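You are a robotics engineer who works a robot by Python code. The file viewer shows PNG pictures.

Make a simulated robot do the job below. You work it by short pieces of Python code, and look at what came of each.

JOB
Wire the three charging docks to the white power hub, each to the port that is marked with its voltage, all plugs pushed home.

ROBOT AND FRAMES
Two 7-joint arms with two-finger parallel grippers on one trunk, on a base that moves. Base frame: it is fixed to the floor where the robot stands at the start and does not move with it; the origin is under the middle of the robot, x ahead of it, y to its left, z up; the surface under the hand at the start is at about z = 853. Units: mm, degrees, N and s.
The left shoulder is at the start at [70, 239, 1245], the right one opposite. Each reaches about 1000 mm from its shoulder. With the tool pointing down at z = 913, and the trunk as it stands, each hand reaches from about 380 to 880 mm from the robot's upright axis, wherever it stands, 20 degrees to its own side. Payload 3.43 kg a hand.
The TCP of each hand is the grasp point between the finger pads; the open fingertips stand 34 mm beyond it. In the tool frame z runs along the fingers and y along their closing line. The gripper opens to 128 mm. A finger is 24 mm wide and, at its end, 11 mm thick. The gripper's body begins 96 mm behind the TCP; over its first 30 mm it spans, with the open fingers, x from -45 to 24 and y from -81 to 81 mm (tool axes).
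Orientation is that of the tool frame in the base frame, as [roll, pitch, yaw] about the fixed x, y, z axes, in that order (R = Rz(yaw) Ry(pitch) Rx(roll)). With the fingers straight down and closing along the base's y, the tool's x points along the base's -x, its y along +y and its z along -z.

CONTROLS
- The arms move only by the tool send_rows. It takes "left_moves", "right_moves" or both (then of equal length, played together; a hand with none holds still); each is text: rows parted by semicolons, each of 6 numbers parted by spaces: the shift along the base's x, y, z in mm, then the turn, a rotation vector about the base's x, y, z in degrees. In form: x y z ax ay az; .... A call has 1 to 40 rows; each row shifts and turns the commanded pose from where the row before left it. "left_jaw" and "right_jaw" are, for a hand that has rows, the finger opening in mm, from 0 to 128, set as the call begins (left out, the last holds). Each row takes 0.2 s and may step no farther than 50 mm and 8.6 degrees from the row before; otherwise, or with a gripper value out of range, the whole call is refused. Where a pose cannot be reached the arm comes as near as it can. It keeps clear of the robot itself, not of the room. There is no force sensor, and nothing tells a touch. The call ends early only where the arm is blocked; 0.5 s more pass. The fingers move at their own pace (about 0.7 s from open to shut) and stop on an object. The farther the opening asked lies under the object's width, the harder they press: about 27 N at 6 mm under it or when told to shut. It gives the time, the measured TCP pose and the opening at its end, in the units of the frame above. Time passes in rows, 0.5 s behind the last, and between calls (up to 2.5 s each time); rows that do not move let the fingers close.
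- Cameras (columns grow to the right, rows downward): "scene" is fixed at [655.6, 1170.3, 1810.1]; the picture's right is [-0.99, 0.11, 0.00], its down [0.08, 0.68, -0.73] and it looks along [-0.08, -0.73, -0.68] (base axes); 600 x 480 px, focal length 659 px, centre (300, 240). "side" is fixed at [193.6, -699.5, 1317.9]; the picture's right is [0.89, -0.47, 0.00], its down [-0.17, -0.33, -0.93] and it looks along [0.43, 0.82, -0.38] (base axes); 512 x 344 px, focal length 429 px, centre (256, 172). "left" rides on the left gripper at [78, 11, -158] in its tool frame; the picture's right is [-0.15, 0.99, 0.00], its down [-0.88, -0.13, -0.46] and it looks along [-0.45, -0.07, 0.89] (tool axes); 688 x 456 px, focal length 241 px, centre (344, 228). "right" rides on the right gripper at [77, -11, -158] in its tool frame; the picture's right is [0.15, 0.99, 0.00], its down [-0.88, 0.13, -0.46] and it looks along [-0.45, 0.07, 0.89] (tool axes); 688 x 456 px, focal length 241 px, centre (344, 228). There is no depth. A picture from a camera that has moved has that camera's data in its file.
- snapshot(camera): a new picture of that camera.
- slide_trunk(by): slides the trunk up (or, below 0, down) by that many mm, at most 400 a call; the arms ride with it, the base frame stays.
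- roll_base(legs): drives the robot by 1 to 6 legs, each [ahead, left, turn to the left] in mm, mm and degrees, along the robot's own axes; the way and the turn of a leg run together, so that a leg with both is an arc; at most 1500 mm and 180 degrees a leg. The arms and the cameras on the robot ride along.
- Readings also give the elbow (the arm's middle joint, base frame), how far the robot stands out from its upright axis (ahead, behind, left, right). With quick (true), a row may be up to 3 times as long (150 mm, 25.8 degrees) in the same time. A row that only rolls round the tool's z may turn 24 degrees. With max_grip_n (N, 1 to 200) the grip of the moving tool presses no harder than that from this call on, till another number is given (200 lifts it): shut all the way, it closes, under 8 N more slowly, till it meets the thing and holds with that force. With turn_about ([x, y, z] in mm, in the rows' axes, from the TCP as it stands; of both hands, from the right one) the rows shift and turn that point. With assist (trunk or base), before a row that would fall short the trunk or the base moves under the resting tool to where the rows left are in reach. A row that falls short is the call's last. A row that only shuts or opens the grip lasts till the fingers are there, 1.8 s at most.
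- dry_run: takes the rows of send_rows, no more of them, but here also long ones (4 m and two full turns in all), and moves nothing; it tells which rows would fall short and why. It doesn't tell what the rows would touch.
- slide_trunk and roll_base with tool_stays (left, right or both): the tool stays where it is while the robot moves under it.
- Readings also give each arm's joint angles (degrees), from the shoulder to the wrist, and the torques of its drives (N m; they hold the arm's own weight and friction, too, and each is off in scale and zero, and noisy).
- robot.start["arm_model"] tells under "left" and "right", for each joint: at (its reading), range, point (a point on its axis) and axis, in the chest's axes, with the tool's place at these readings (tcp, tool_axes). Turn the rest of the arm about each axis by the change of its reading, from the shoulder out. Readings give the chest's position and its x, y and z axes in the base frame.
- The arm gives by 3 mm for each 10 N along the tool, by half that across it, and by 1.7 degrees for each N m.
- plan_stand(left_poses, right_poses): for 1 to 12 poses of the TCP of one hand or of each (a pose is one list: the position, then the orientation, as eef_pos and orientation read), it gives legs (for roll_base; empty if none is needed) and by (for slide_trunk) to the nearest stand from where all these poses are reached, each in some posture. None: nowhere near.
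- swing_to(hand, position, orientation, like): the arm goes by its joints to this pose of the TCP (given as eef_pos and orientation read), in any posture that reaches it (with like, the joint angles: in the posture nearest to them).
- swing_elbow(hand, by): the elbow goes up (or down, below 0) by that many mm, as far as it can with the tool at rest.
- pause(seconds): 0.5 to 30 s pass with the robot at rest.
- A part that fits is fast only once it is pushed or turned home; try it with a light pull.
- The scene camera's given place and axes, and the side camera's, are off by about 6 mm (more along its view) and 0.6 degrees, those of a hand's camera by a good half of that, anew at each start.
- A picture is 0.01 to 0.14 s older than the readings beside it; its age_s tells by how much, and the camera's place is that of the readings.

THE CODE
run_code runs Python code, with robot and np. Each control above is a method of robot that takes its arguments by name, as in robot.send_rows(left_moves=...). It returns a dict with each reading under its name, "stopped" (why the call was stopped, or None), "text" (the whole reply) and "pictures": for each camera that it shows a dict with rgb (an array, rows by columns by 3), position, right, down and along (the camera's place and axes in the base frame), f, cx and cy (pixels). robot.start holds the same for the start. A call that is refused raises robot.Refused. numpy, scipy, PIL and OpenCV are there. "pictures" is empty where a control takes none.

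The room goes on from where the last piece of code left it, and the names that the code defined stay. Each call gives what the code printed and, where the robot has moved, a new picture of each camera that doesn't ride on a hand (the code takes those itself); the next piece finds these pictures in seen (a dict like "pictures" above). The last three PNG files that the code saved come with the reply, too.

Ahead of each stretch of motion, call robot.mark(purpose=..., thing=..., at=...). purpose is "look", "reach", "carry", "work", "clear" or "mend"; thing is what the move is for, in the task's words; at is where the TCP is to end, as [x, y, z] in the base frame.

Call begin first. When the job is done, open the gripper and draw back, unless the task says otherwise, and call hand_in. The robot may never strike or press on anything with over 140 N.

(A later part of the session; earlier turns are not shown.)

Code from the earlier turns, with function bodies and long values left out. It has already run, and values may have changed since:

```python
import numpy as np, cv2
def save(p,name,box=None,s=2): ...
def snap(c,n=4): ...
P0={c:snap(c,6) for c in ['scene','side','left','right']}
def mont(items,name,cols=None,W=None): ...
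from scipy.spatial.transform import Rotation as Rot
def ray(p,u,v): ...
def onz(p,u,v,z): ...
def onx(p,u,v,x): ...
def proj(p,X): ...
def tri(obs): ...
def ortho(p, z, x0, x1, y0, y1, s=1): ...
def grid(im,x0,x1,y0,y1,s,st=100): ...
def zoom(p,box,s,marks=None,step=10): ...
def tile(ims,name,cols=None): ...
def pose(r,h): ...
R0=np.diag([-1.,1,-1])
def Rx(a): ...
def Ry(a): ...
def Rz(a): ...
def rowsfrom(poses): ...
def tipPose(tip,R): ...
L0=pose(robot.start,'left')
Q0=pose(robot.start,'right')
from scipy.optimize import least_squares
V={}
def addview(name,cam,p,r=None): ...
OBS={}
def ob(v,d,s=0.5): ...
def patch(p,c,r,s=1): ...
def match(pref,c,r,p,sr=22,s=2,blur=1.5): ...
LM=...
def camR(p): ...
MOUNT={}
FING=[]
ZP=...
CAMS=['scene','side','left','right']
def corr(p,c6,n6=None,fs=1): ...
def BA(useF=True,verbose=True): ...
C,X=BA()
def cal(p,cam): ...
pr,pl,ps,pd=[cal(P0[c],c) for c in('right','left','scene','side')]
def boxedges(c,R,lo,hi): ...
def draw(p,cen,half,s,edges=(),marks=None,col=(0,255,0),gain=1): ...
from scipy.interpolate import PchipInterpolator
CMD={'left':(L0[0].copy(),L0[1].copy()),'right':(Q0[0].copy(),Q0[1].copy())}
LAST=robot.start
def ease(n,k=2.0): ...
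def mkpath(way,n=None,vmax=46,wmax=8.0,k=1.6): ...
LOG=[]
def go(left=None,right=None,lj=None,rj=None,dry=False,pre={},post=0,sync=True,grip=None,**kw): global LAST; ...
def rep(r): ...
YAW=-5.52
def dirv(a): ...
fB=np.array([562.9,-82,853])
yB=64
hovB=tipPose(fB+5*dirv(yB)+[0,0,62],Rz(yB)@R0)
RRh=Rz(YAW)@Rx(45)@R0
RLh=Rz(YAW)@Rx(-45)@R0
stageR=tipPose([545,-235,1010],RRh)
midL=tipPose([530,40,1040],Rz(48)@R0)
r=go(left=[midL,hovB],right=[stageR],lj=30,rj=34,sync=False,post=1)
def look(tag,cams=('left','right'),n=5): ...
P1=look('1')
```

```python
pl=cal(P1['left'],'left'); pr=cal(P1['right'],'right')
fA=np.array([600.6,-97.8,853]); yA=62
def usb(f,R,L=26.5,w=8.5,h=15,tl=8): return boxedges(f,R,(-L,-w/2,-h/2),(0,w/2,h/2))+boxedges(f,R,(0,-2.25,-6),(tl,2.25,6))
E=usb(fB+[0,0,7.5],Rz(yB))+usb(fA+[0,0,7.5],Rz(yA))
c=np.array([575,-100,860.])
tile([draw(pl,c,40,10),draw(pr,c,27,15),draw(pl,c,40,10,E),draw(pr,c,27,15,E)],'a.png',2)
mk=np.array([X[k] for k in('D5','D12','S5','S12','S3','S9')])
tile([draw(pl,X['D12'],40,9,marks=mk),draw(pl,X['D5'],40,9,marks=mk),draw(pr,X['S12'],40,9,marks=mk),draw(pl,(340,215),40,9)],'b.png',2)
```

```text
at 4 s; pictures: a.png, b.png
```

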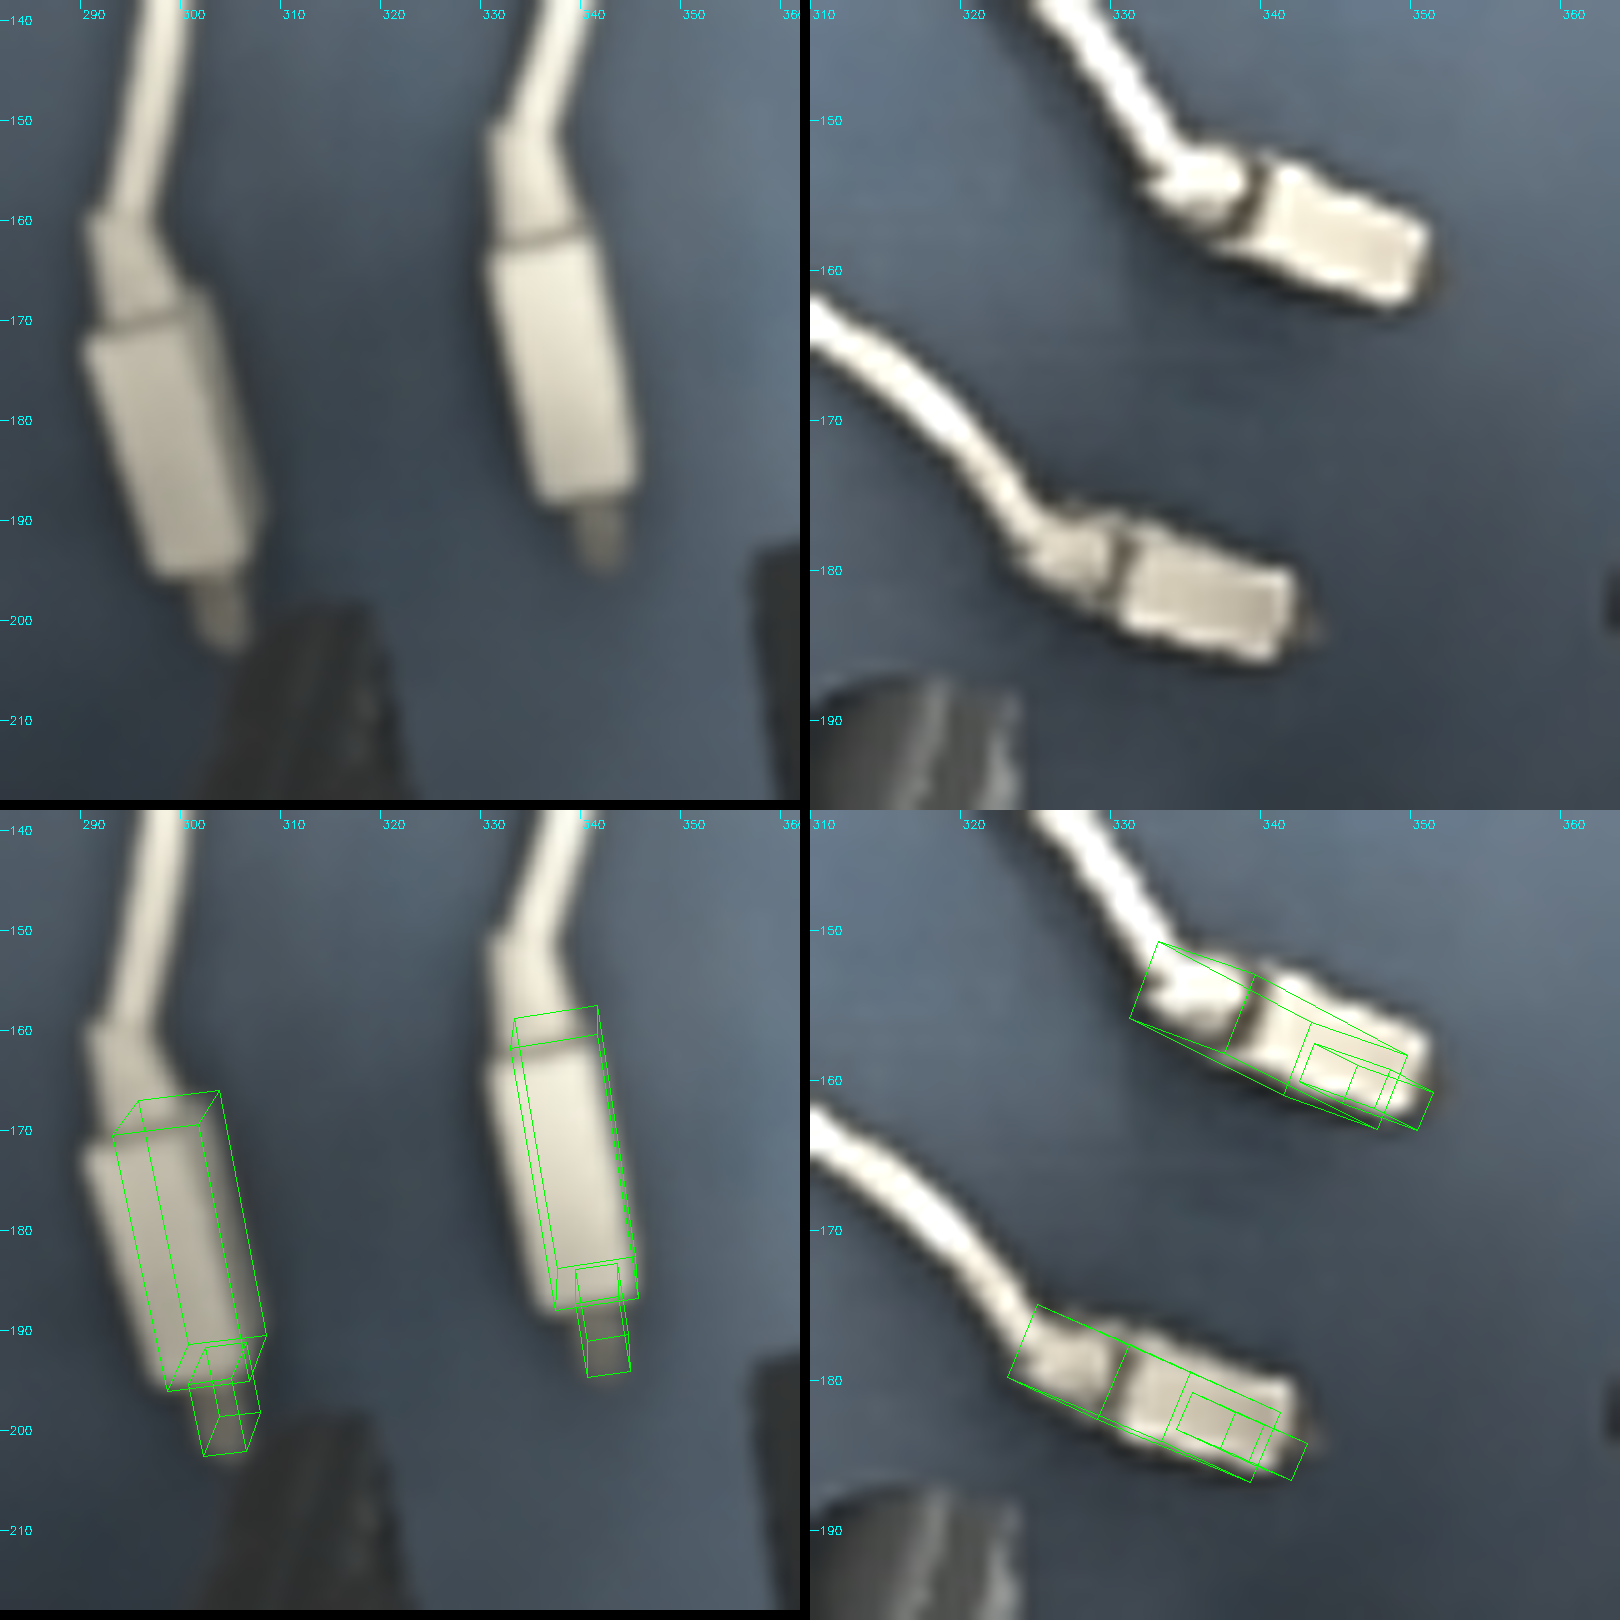

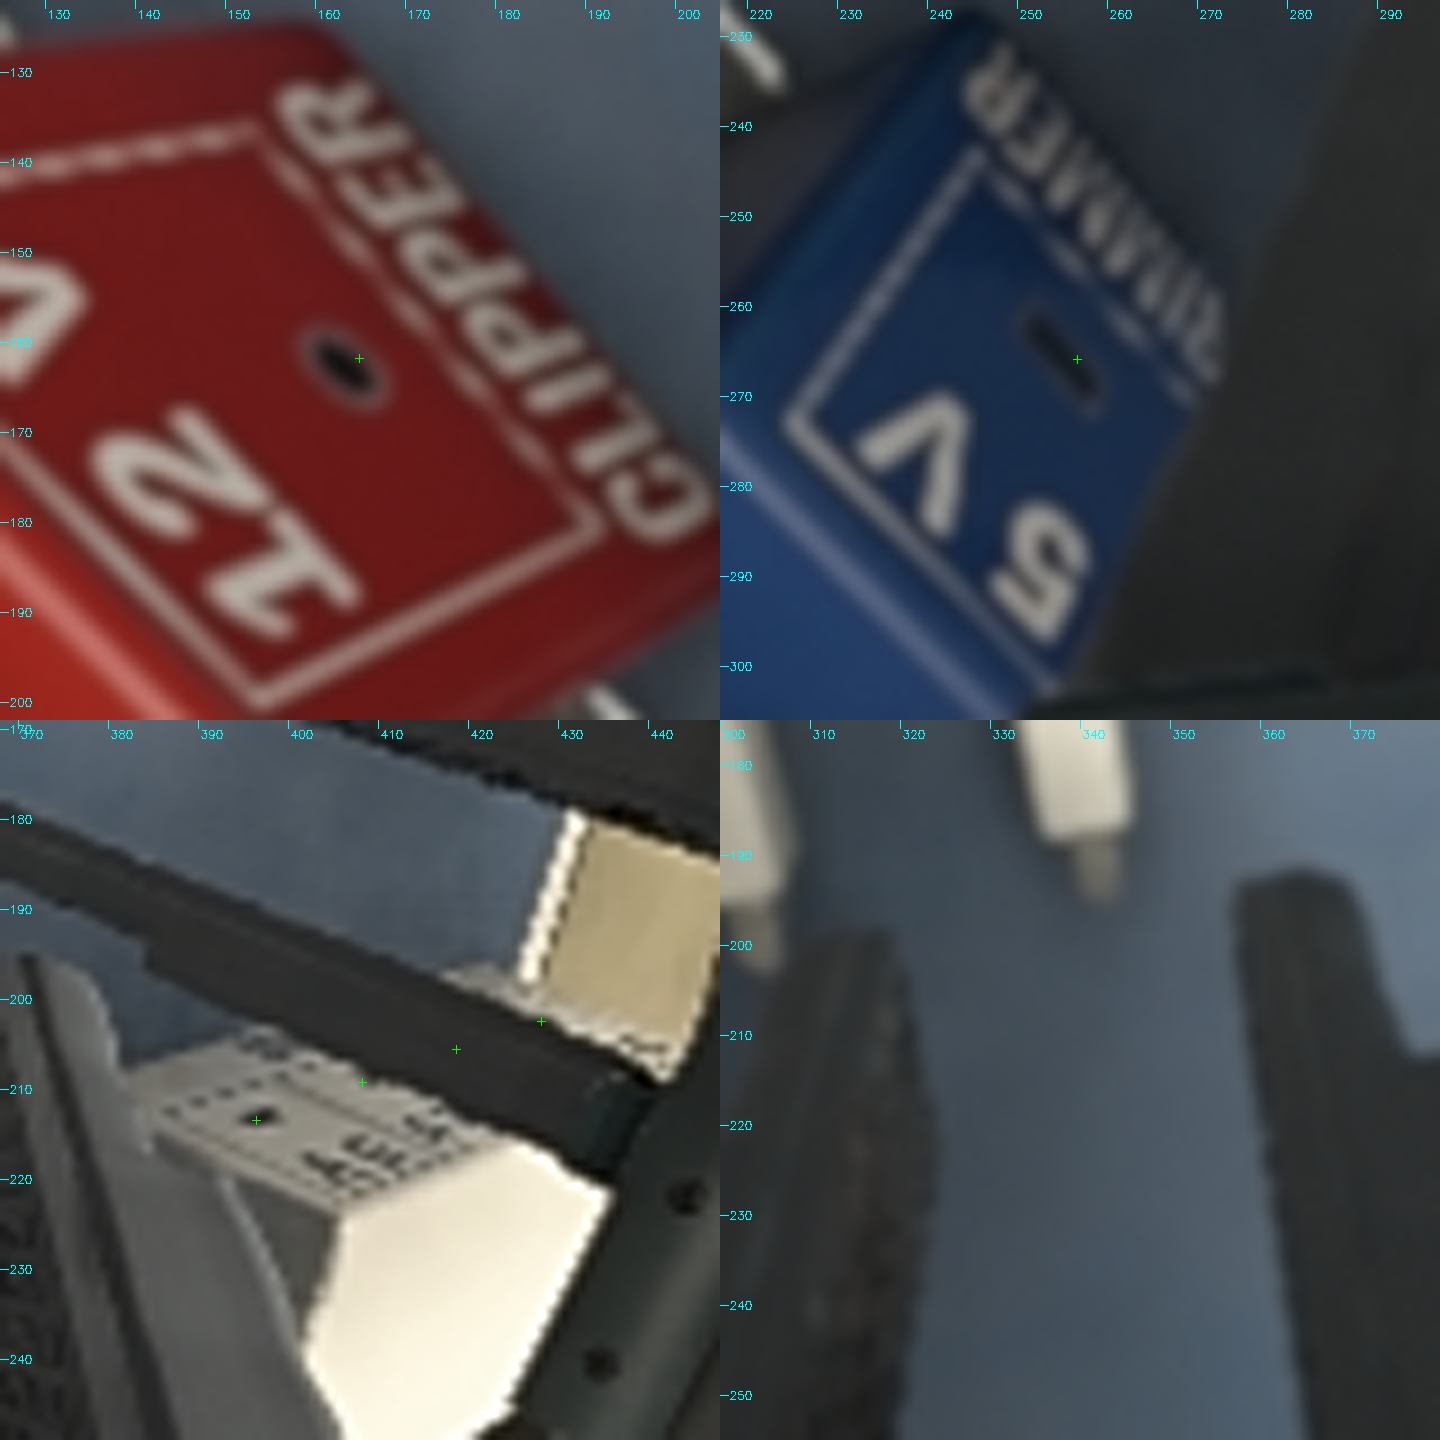

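```python
def mid(a,b): return ((a[0]+b[0])/2,(a[1]+b[1])/2)
ob('left1',dict(D12=(163.1,162.8),D5=(254.8,265.9),Br=mid((330.8,163),(341,161.6)),Bf=mid((336,188.3),(345.7,187)),Ar=mid((290.3,172),(300,170.2)),Af=mid((297.5,196),(306.8,194.7))),.4)
ob('right1',dict(S5=(396.7,213.1),Br=mid((341,152.7),(338.9,158.3)),Bf=mid((351.5,156.8),(349.3,162.5)),Ar=mid((332.2,177),(330.3,183.3)),Af=mid((342.5,180.1),(340.8,186.1)),Htfr=(368+345/9,169+(1212-720)/9),Htbr=(368+303/9,169+(1352-720)/9)),.5)
OBS.pop(('right1','Htbr'))
f=lambda a,o:(o[0]+a[0]/10,o[1]+a[1]/10)
ob('right0',dict(Br=f(mid((211,183),(240,148)),(310,155)),Bf=f(mid((330,262),(354,217)),(310,155)),Ar=f(mid((106,360),(133,326)),(310,155)),Af=f(mid((222,432),(245,392)),(310,155))),.5)
ob('left0',dict(Br=f(mid((155,208),(165,178)),(160,210)),Bf=f(mid((285,240),(292,203)),(160,210)),Ar=f(mid((162,365),(170,333)),(160,210)),Af=f(mid((295,393),(300,355)),(160,210))),.7)
FING+= [('left',12,-1,29.8,(300+(895-720)/9,175+(932-720)/9)),('left',12,1,29.8,(300+(1232-720)/9,175+(880-720)/9)),('left',-12,-1,29.8,(300+(940-720)/9,175+(1140-720)/9))]
for k in('wloop','obend','sdtip','scr1','stripeN'):
    ref='right0' if k!='stripeN' else 'left0'; pref=cal(V[ref]['p'],V[ref]['cam']); c=onz(pref,*OBS[(ref,k)][:2],X[k][2])
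    for o in('left1','right1'):
        q=cal(V[o]['p'],V[o]['cam']); uv=proj(q,c)
        if not(10<uv[0]<680 and 10<uv[1]<280): continue
        Y,sc=match(pref,c,LM[k][1],q,sr=10); print(k,o,None if Y is None else Y-c,sc)
        if Y is not None and sc>.8: OBS[(o,k)]=(*proj(q,Y),.6)
def BA(useF=True,verbose=True,spos=.8,srot=.12):
    pts=sorted({k for v,k in OBS if sum(1 for vv,kk in OBS if kk==k)>1})
    X0=np.array([tri([(V[v]['p'],*OBS[(v,kk)][:2]) for v,kk in OBS if kk==k])[0] for k in pts])
    hv=[v for v in V if V[v]['cam'] in CMD and any(vv==v for vv,k in OBS)]; nh=len(hv)
    def un(x): return {c:x[7*i:7*i+7] for i,c in enumerate(CAMS)},x[28:30],dict(zip(hv,x[30:30+6*nh].reshape(-1,6))),dict(zip(pts,x[30+6*nh:].reshape(-1,3)))
    byv={v:[k for vv,k in OBS if vv==v and k in pts] for v in V}; byv={v:k for v,k in byv.items() if k}
    A={v:np.array([OBS[(v,k)] for k in ks]) for v,ks in byv.items()}
    def views(C,N):
        PV={}
        for v in byv:
            p=corr(V[v]['p'],C[V[v]['cam']],fs=1+C[V[v]['cam']][6]/100)
            PV[v]=corr(p,N[v]) if v in N else p
        return PV
    def res(x,lab=False):
        C,g,N,X=un(x); out=[];L=[]; PV=views(C,N)
        for v,ks in byv.items():
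            e=proj(PV[v],np.array([X[k] for k in ks]))-A[v][:,:2]; out+=list((e/A[v][:,2:]).ravel()); L+=[(v,k,ee) for k,ee in zip(ks,e)]
        if useF:
          FP={h:corr(dict(position=m[0],right=m[1][:,0],down=m[1][:,1],along=m[1][:,2],f=241.2,cx=344,cy=228),C[h],fs=1+C[h][6]/100) for h,m in MOUNT.items()}
          for h,xx,sy,gap,uv in FING:
            e=proj(FP[h],[xx*(1+g[1]/12),sy*(gap/2+g[0]),34])-uv; out+=list(e/1.); L.append((h,'fing',e))
        for c in CAMS:
            k=1 if c in('scene','side') else .6
            out+=list(C[c]/np.array([4*k,4*k,8*k,.4*k,.4*k,.4*k,.2]))
        for v in N: out+=list(N[v]/([spos]*3+[srot]*3))
        out+=list(g/[1,1])
        for k,(z,s) in ZP.items():
            if k in X: out.append((X[k][2]-z)/s)
        return L if lab else np.array(out)
    s=least_squares(res,np.r_[np.zeros(30+6*nh),X0.ravel()],loss='soft_l1',f_scale=2,max_nfev=25)
    C,g,N,X=un(s.x)
    if verbose:
        for c in C: print(c,C[c])
        for v in N: print(v,N[v])
        print('g',g,'cost',s.cost)
        for v,k,e in res(s.x,True):
            if abs(e).max()>.9: print(v,k,e)
    return C,X,views(C,N)
C,X,PV=BA()
for k in X: print(k,X[k])
_=BA(spos=.1,srot=.02)
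```

```text
wloop right1 [1.21 1.35 0.  ] 0.9711444
obend left1 [-4.57 -5.96  0.  ] 0.591201
obend right1 [-0.34  1.9   0.  ] 0.7882442
sdtip right1 [0.74 5.46 0.  ] 0.89417773
scr1 right1 None 0
scene [ 0.07  2.35 -0.56 -0.34 -0.18 -0.19 -0.01]
side [-1.84  3.56 -2.56  0.04 -0.45  0.35  0.01]
left [ 2.5  -0.47  4.29  0.15  0.42  0.11  0.04]
right [ 1.47  1.39  1.21 -0.21 -0.13 -0.03  0.12]
left0 [-0.08 -0.18  0.13  0.05  0.04  0.05]
right0 [ 0.16  0.47  0.25 -0.03  0.02  0.01]
left1 [ 0.74 -0.   -0.11 -0.    0.07 -0.01]
right1 [-0.45  0.42 -0.15 -0.08 -0.09 -0.  ]
g [ 0.6  -0.93] cost 27.741992824583328
side0 plate [-2.57 -0.71]
left fing [-0.48 -0.96]
Af [600.27 -97.26 868.18]
Ar [ 589.76 -120.9   868.92]
Bf [562.81 -81.4  868.96]
Br [ 552.33 -104.97  868.78]
D12 [ 671.46 -193.46  892.36]
D5 [683.11 -69.54 893.36]
Hbfl [714.   238.58 854.32]
Hbfr [694.93  31.68 853.65]
Htbl [811.81 230.2  936.87]
Htbr [792.99  22.34 935.95]
Htfl [713.43 239.55 936.23]
Htfr [693.51  31.05 935.57]
S12 [700.13 109.36 892.91]
S3 [704.79 158.91 892.95]
S5 [695.87  59.73 892.85]
S9 [709.72 208.48 892.92]
cornFL [900.94 761.98 853.36]
cornNL [304.72 819.61 853.16]
obend [533.29  25.33 860.82]
plate [601.3  224.97 859.56]
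scr1 [471.51 455.14 866.2 ]
scr2 [395.04 462.82 867.23]
sdtip [564.42 122.2  858.03]
stripeN [259.3  325.98 852.62]
wbend [ 572.37 -127.73  864.37]
wloop [ 470.06 -324.93  856.1 ]
ybend [479.86 357.13 859.74]
scene [ 0.48 -0.37  2.17 -0.25 -0.21  0.18  0.13]
side [-3.07  0.38 -1.24 -0.06 -0.28  0.43 -0.01]
left [ 3.85 -1.53  2.74 -0.1   0.02  0.22  0.35]
right [ 2.2   1.19 -0.78 -0.46 -0.34  0.07  0.1 ]
left0 [-0.03  0.    0.02 -0.   -0.    0.  ]
right0 [-0.04 -0.02 -0.01  0.01 -0.01 -0.  ]
left1 [ 0.03 -0.03 -0.02  0.01  0.   -0.  ]
right1 [ 0.03  0.06  0.01 -0.02  0.01  0.  ]
g [ 0.93 -0.84] cost 56.61487039502494
side0 plate [-2.92 -1.19]
left0 Htfl [-1.18  0.55]
left0 wloop [1.18 0.22]
left fing [-0.27 -0.92]
right fing [-0.03 -1.08]
right fing [ 0.04 -1.64]
left fing [-0.19  1.27]
at 4 s; pictures: none, as the robot has not moved
```

```python
def mount(h):
    m=MOUNT[h]; return m[0]+m[1]@C[h][:3], m[1]@Rot.from_rotvec(C[h][3:6],degrees=True).as_matrix()
def toolfrom(p,h):
    mp,mR=mount(h); R=camR(p)@mR.T; return p['position']-R@mp,R
def toolcam(h,rgb=None):
    mp,mR=mount(h); return dict(position=mp,right=mR[:,0],down=mR[:,1],along=mR[:,2],f=241.2*(1+C[h][6]/100),cx=344,cy=228,rgb=rgb)
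OFF={}
def setoff(h,est):
    OFF[h]=(est[0]-CMD[h][0],est[1]@CMD[h][1].T); print(h,'offset',OFF[h][0],Rot.from_matrix(OFF[h][1]).as_rotvec(degrees=True))
def cmdfor(h,ps): return (ps[0]-OFF[h][0],OFF[h][1].T@ps[1])
for h in CMD: setoff(h,toolfrom(PV[h+'1'],h))
fB=X['Bf'].copy(); fB[2]=853; yB=65.5
gB=cmdfor('left',tipPose(fB+3.5*dirv(yB)+[0,0,3],Rz(yB)@R0)); print(gB[0]-CMD['left'][0])
robot.mark(purpose='reach',thing='white lead, plug for the hub',at=gB[0].tolist())
r=go(left=[gB],vmax=25,post=1)
P2=look('2',('left','right'))
pl=cal(P2['left'],'left'); pr=cal(P2['right'],'right')
E=usb(fB+[0,0,8],Rz(yB),25.8,9.5,16)
tile([draw(pl,fB+[0,0,8],45,9,gain=1.3),draw(pr,fB+[0,0,8],34,12,gain=1.3),draw(pl,fB+[0,0,8],45,9,E),draw(pr,fB+[0,0,8],34,12,E)],'a.png',2)
```

```text
left offset [ 0.05 -2.36  2.34] [ 0.25  0.34 -0.3 ]
right offset [-3.22 -2.44  2.48] [-0.28  0.03 -0.29]
[ -0.89   1.65 -61.34]
5 rows; t 5.1 stopped None
  left [562.7 -75.9 890.7] err [-1.51 -0.04  3.04] [ 0.31 -0.02  0.01] gap 29.8 q [96.4, 1.6, -117.8, 89.8, 96.7, -62.5, 150.8]
  right [ 539.7 -261.2 1036.1] err [-2.99 -2.27  2.06] [-0.39  0.14 -0.18] gap 34.1 q [91.0, 69.2, -97.8, 112.2, -56.9, 52.5, -145.3]
left cam-implied tcp [563.36 -77.   891.26] minus cmd [-0.85 -1.14  3.59] [ 0.2   0.05 -0.13]
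right cam-implied tcp [ 538.73 -260.51 1036.81] minus cmd [-3.95 -1.58  2.76] [-0.19  0.06 -0.2 ]
at 5 s; pictures: scene, side, a.png
```

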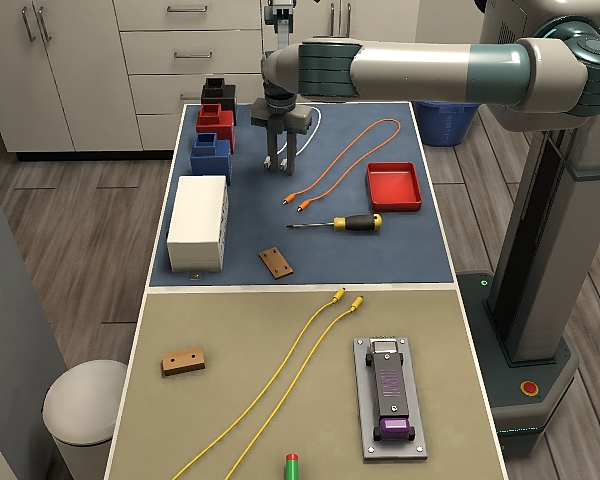

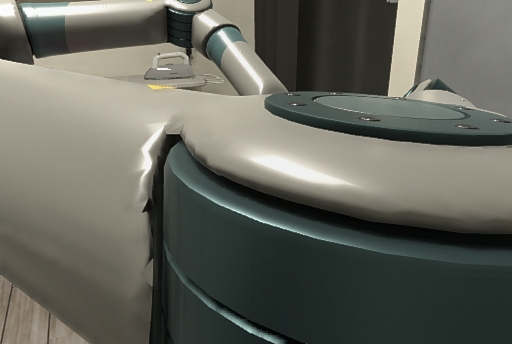

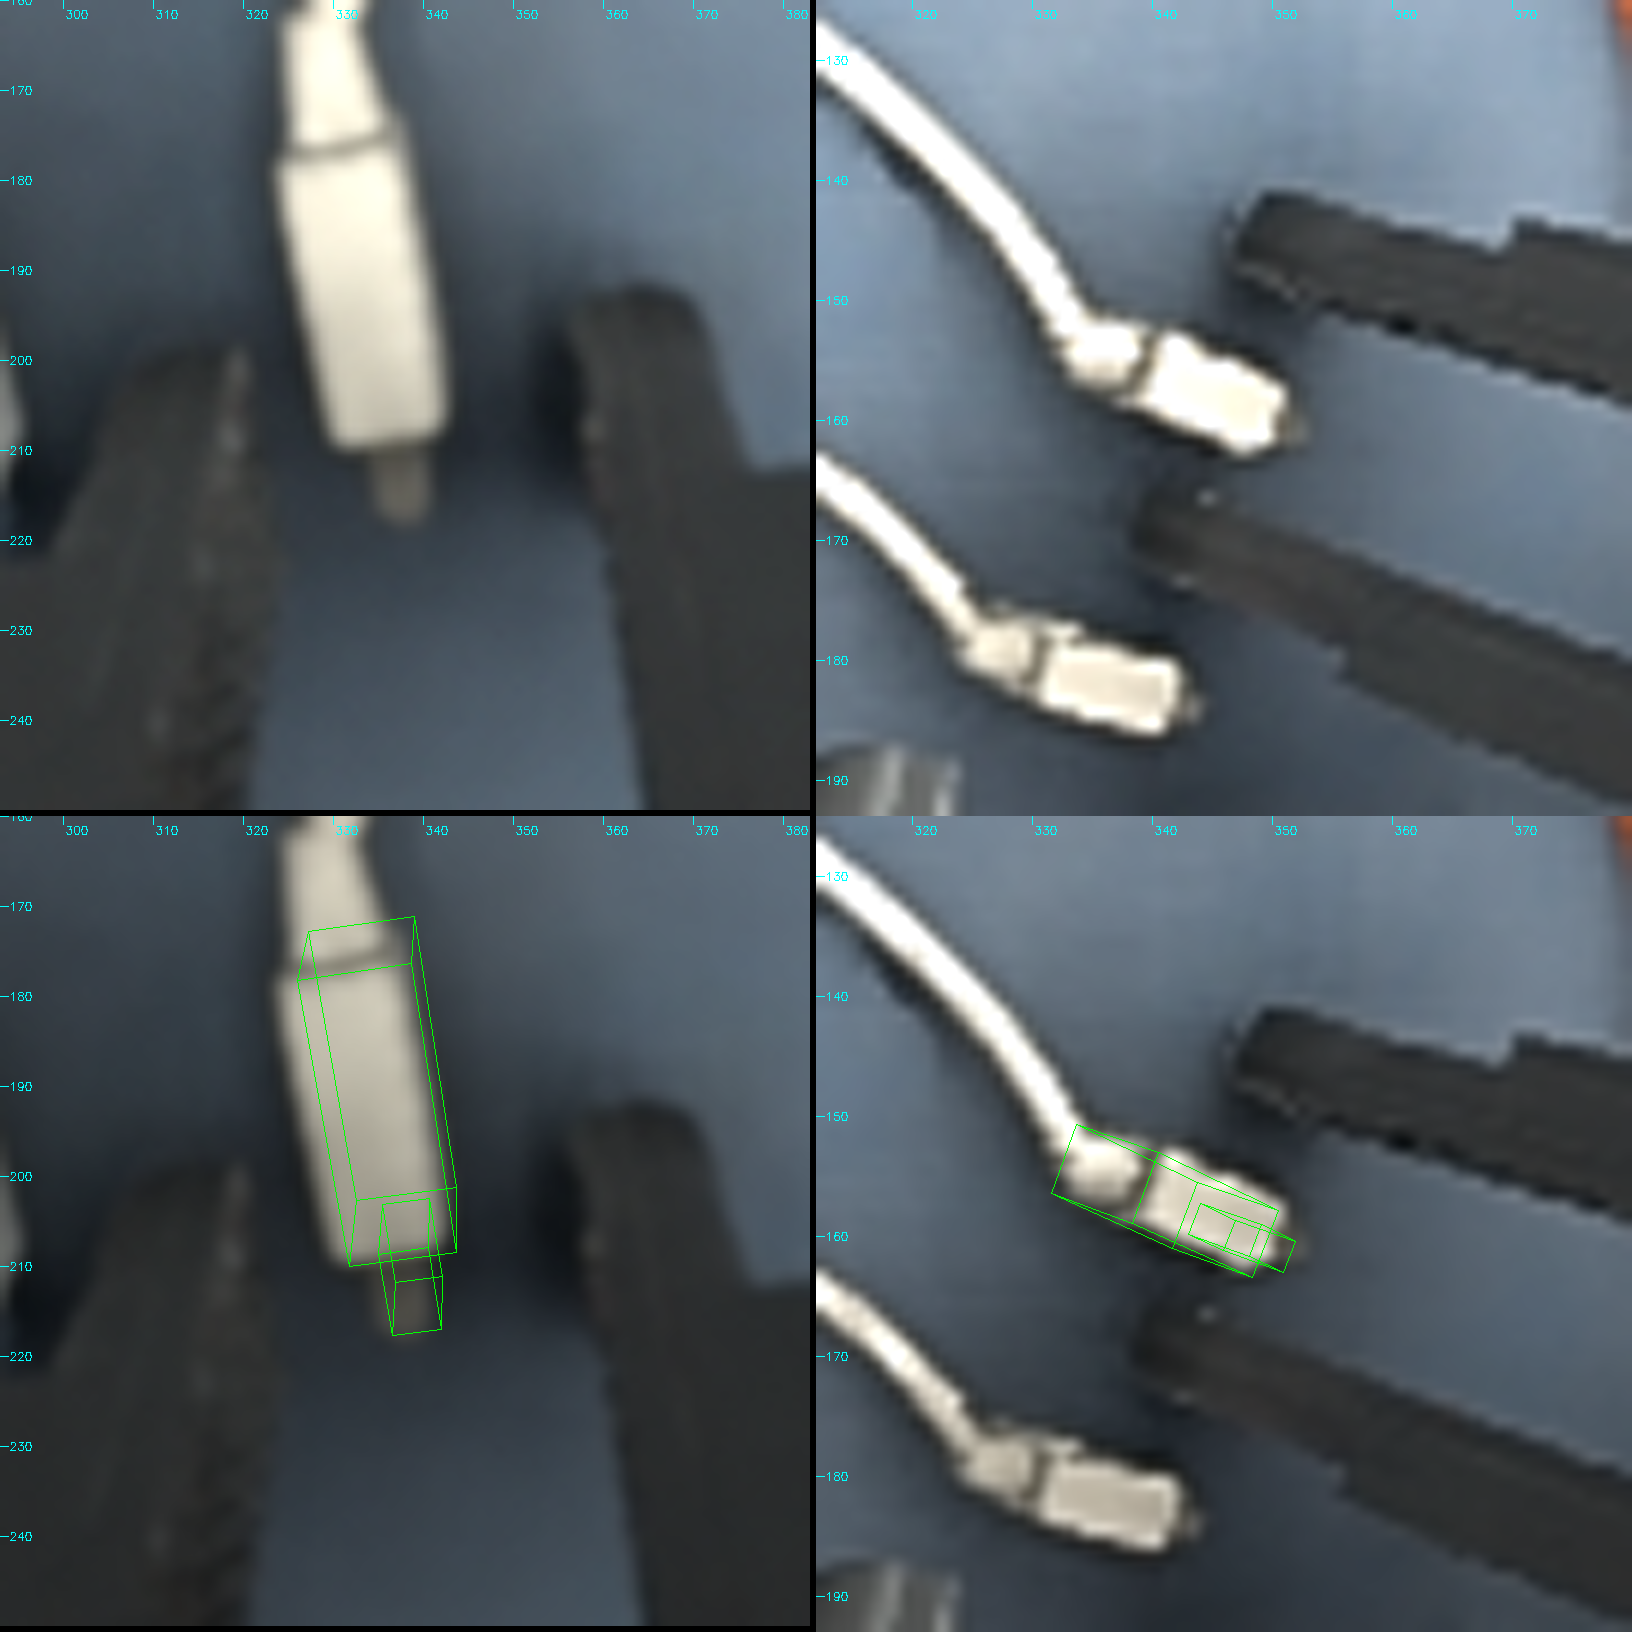

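```python
for h in P2:
    t,R=pose(LAST,h); p=P2[h]; print(h,R.T@(p['position']-t),Rot.from_matrix(MOUNT[h][1].T@R.T@camR(p)).as_rotvec(degrees=True))
Hf=np.array([600,-40,945.])
plugL=np.array([4.5,0,29.5])     # plug front centre in the left tool frame
hoL=(Hf-RLh@plugL,RLh)
plugR=np.array([-22.5,0,27.5])
preR=(Hf-RRh@plugR-40*RRh[:,2],RRh)
upL=(CMD['left'][0]+[2,4,35],Rz(-6)@CMD['left'][1])
go(left=[upL,cmdfor('left',hoL)],right=[cmdfor('right',preR)],dry=True)
robot.mark(purpose='reach',thing='white lead, plug for the hub',at=CMD['left'][0].tolist())
r=go(left=[],lj=0)
```

```text
left [  78.35   10.08 -158.73] [ 0.13 -0.06  0.12]
right [  78.2   -10.7  -157.97] [-0.09  0.19  0.07]
13 rows: every row is in reach
1 rows; t 5.7 stopped None
  left [562.8 -75.7 890.6] err [-1.41  0.16  2.94] [ 0.4  -0.06  0.01] gap 9.3 q [96.4, 1.6, -117.8, 89.7, 96.8, -62.6, 150.7]
  right [ 539.9 -261.1 1036. ] err [-2.79 -2.17  1.96] [-0.39  0.14 -0.18] gap 34.1 q [90.9, 69.2, -97.8, 112.2, -56.9, 52.5, -145.3]
at 6 s; pictures: scene, side
```

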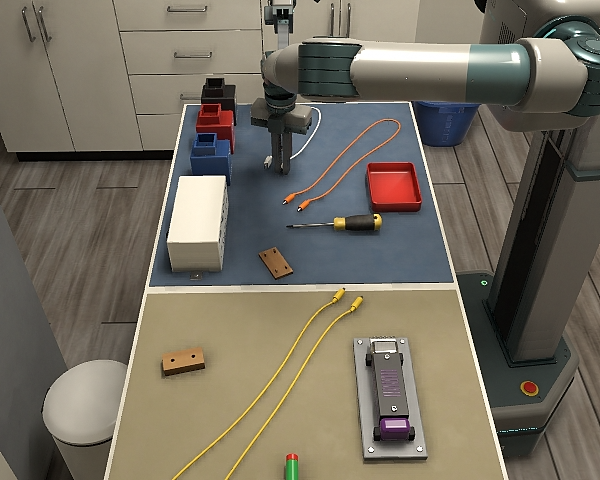

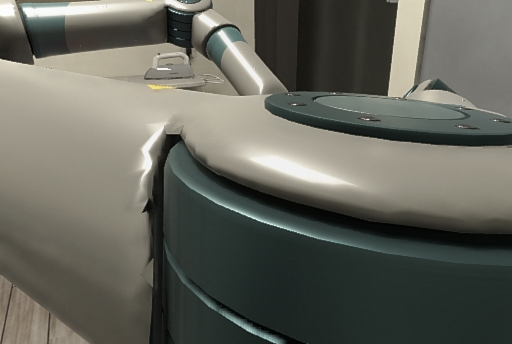

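```python
pg=snap('left',3)
robot.mark(purpose='carry',thing='white lead, plug for the hub',at=hoL[0].tolist())
r=go(left=[upL,cmdfor('left',hoL)],right=[cmdfor('right',preR)],pre={'right':6},post=1)
P3=look('3')
pl=cal(P3['left'],'left'); pr=cal(P3['right'],'right')
tL,RL_=toolfrom(pl,'left')
PlugR=RL_@R0.T   # plug axes: x forward, z = its tall side
E=usb(tL+RL_@plugL,PlugR,25.8,10,16)
cc=tL+RL_@plugL
tile([draw(pl,cc,45,9,gain=1.3),draw(pr,cc,45,9,gain=1.3),draw(pl,cc,45,9,E),draw(pr,cc,45,9,E)],'a.png',2)
save(P3['left'],'l.png',s=1.5); save(P3['right'],'r.png',s=1.5)
```

```text
14 rows; t 9.6 stopped None
  left [606.1 -18.  964.9] err [-0.33 -0.69  1.38] [ 0.21 -0.16  0.13] gap 9.3 q [81.4, 31.9, -94.3, 96.6, 110.7, -44.6, 46.1]
  right [574.5 -84.8 991. ] err [-1.73 -1.89  0.75] [ 0.01 -0.1  -0.07] gap 34.1 q [90.6, 47.3, -104.6, 111.5, -70.5, 35.7, -124.7]
left cam-implied tcp [605.01 -18.55 965.74] minus cmd [-1.42 -1.24  2.22] [ 0.21 -0.24  0.03]
right cam-implied tcp [572.07 -84.96 991.5 ] minus cmd [-4.17 -2.05  1.25] [ 0.1  -0.11 -0.08]
at 10 s; pictures: scene, side, a.png, l.png, r.png
```

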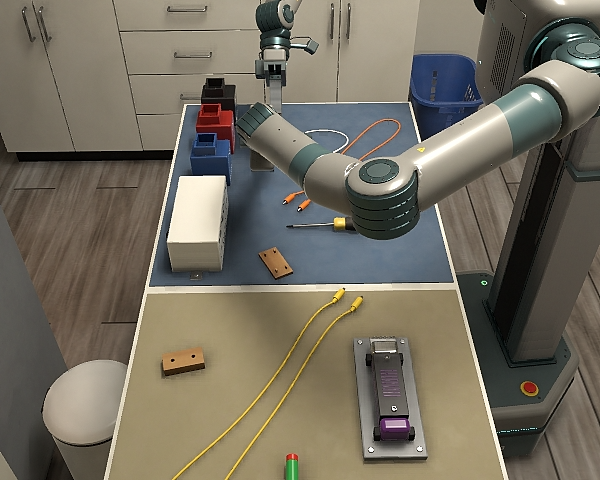

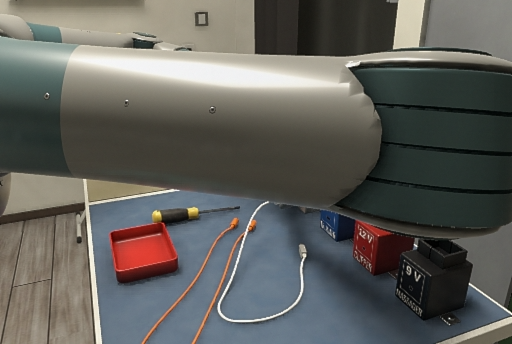

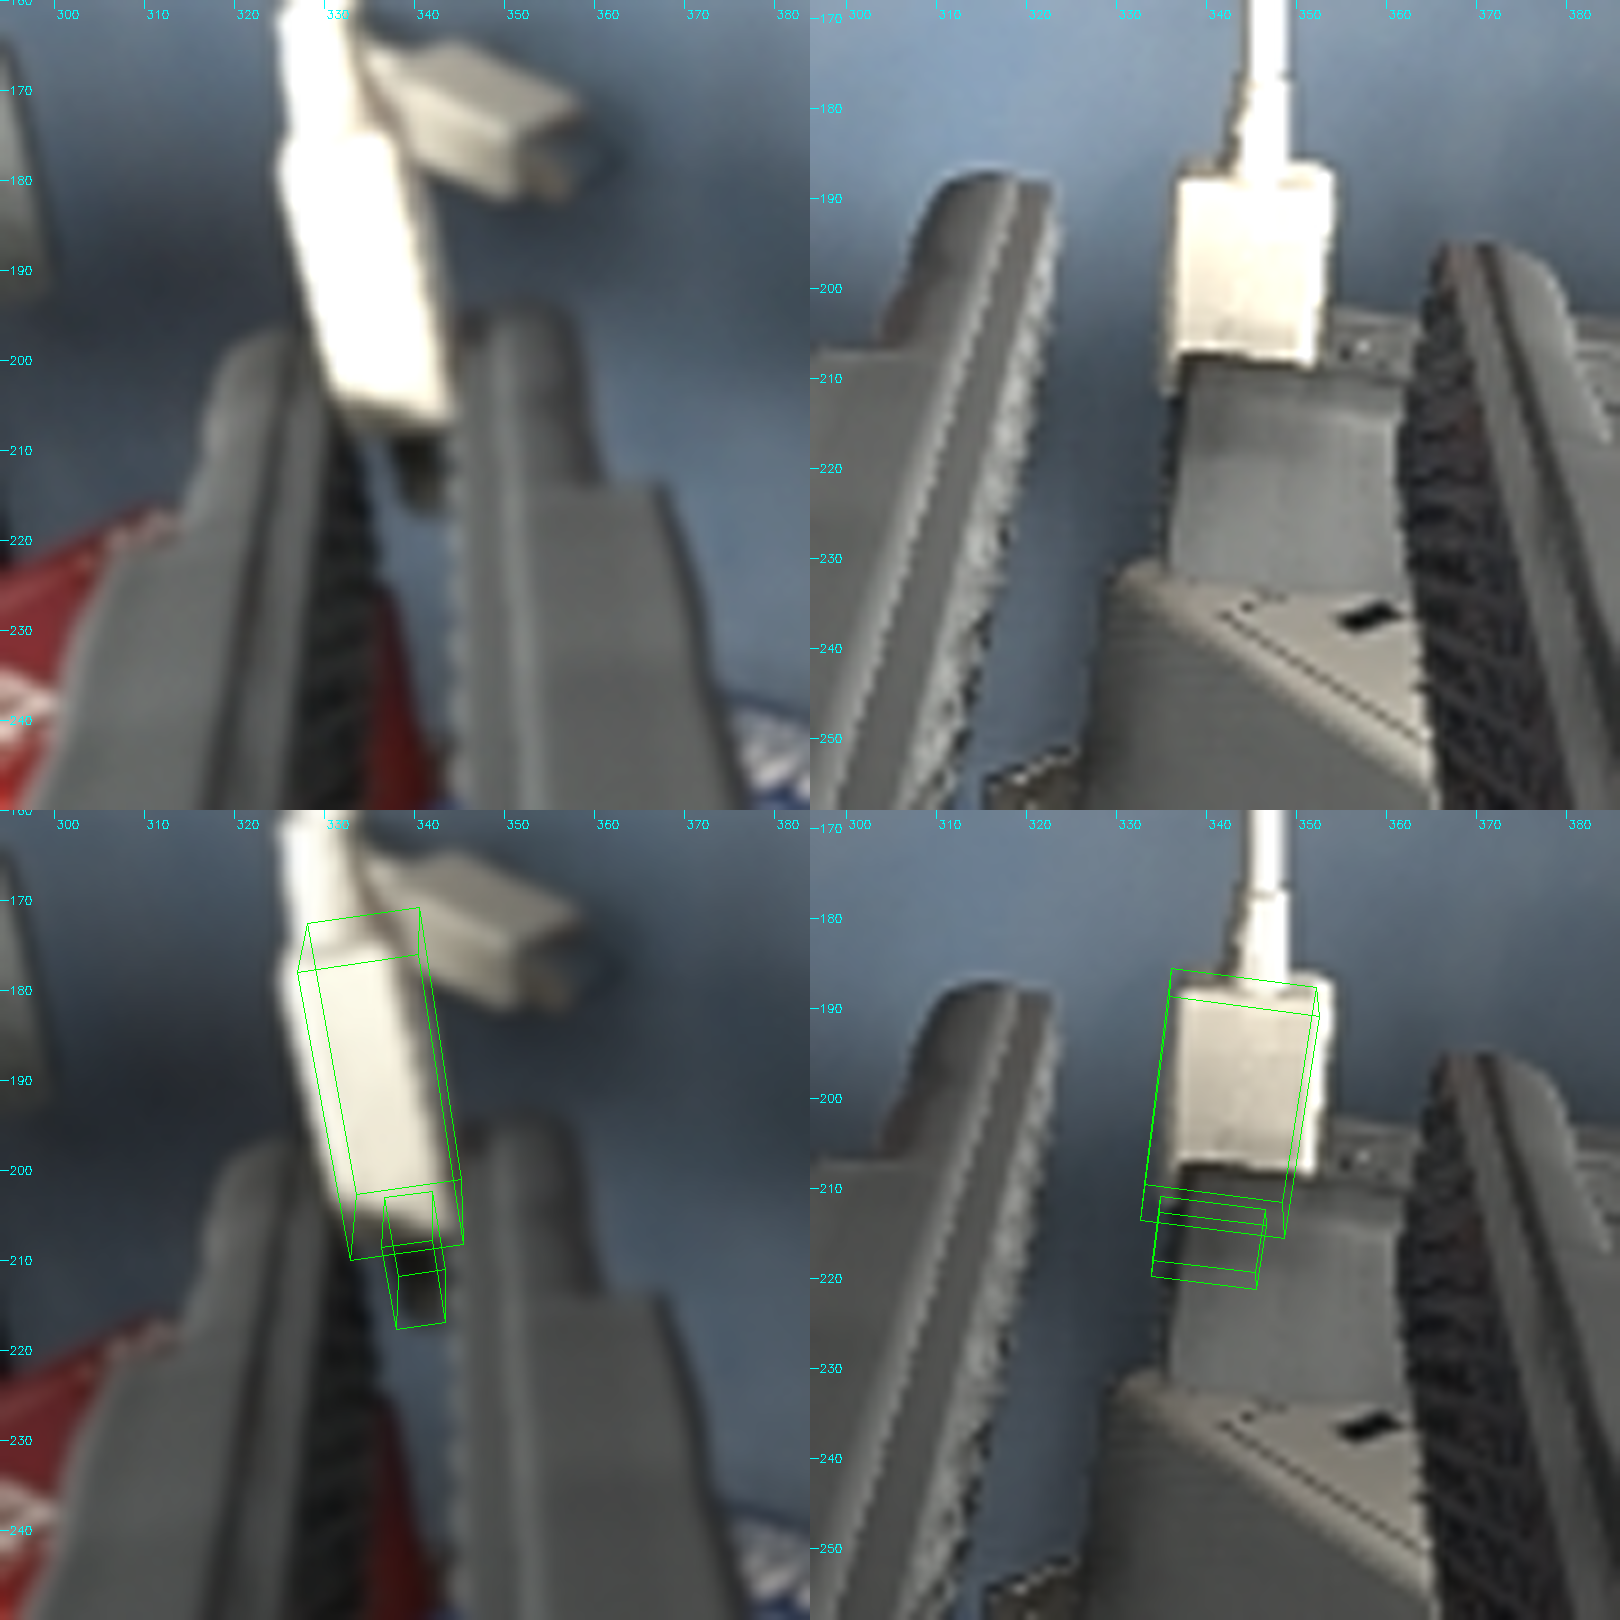

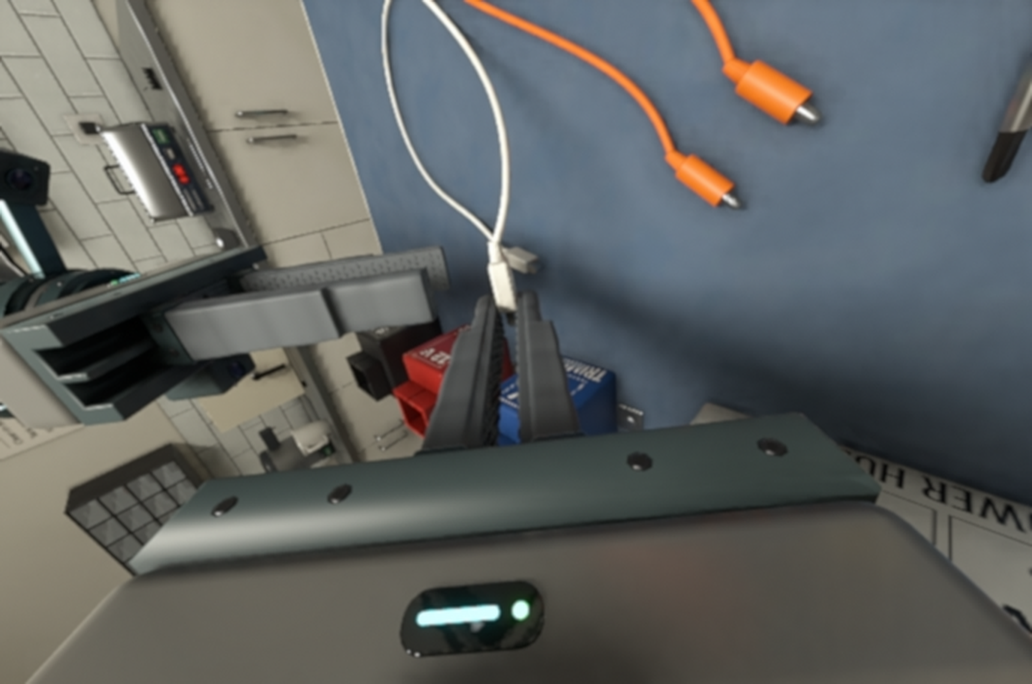

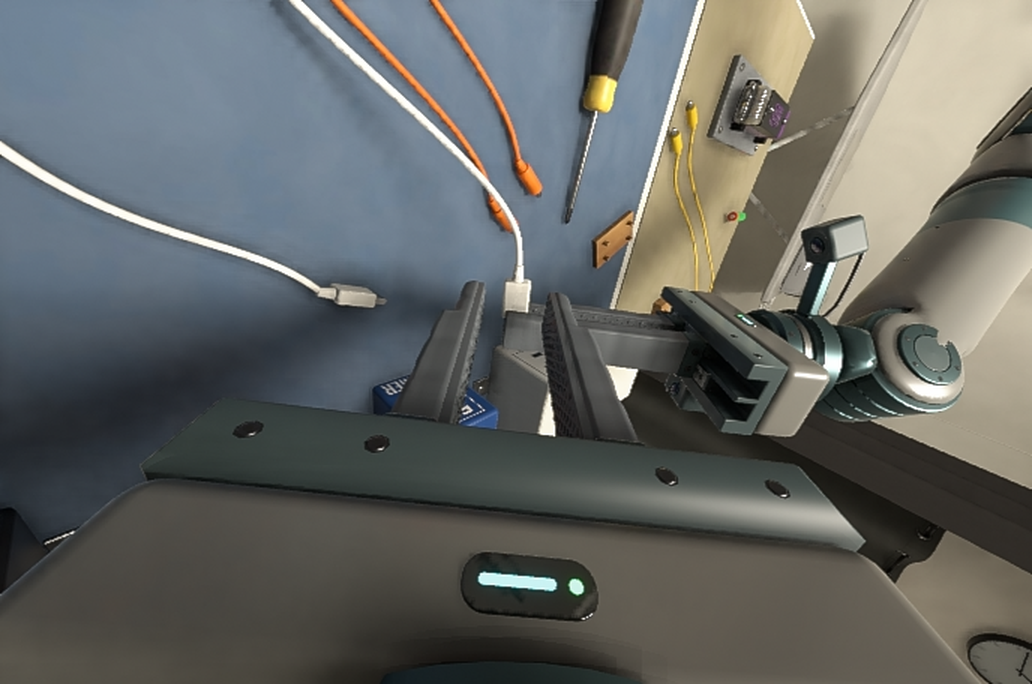

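```python
tR,RR_=toolfrom(pr,'right')
print('plug front in right tool',RR_.T@(cc-tR))
tl_,Rl_=pose(LAST,'left'); tr_,Rr_=pose(LAST,'right'); print('by readings',Rr_.T@(tl_+Rl_@plugL-tr_))
tc=toolcam('right',P3['right']['rgb']); zc=(RR_.T@(cc-tR))[2]
for nm,uv in dict(rearL=(337,188),rearR=(354,188.5),fingL=(337.3,207.3),fingR=(352,208.2)).items(): print(nm,onz(tc,*uv,zc-5))
# fingers of each hand as seen by the other
def fingers(t,R,gap,L=60):
    return boxedges(t,R,(-12,gap/2,34-L),(12,gap/2+11,34))+boxedges(t,R,(-12,-gap/2-11,34-L),(12,-gap/2,34))
tile([draw(pl,(290,190),50,8,fingers(tR,RR_,34.1),gain=1.2),draw(pr,(360,210),50,8,fingers(tL,RL_,9.3),gain=1.2),
 draw(pl,(290,190),50,8,gain=1.2),draw(pl,(340,210),50,8,fingers(tL,RL_,9.3),gain=1.2)],'a.png',2)
tile([zoom(P3['left'],(430,20,570,160),10)],'b.png')
```

```text
plug front in right tool [-22.33   0.67  67.18]
by readings [-20.97   0.72  67.6 ]
rearL [ 4.26 -6.52 62.18]
rearR [ 6.11  9.42 62.18]
fingL [-15.15  -3.65  62.18]
fingR [-13.98  10.75  62.18]
at 10 s; pictures: a.png, b.png
```

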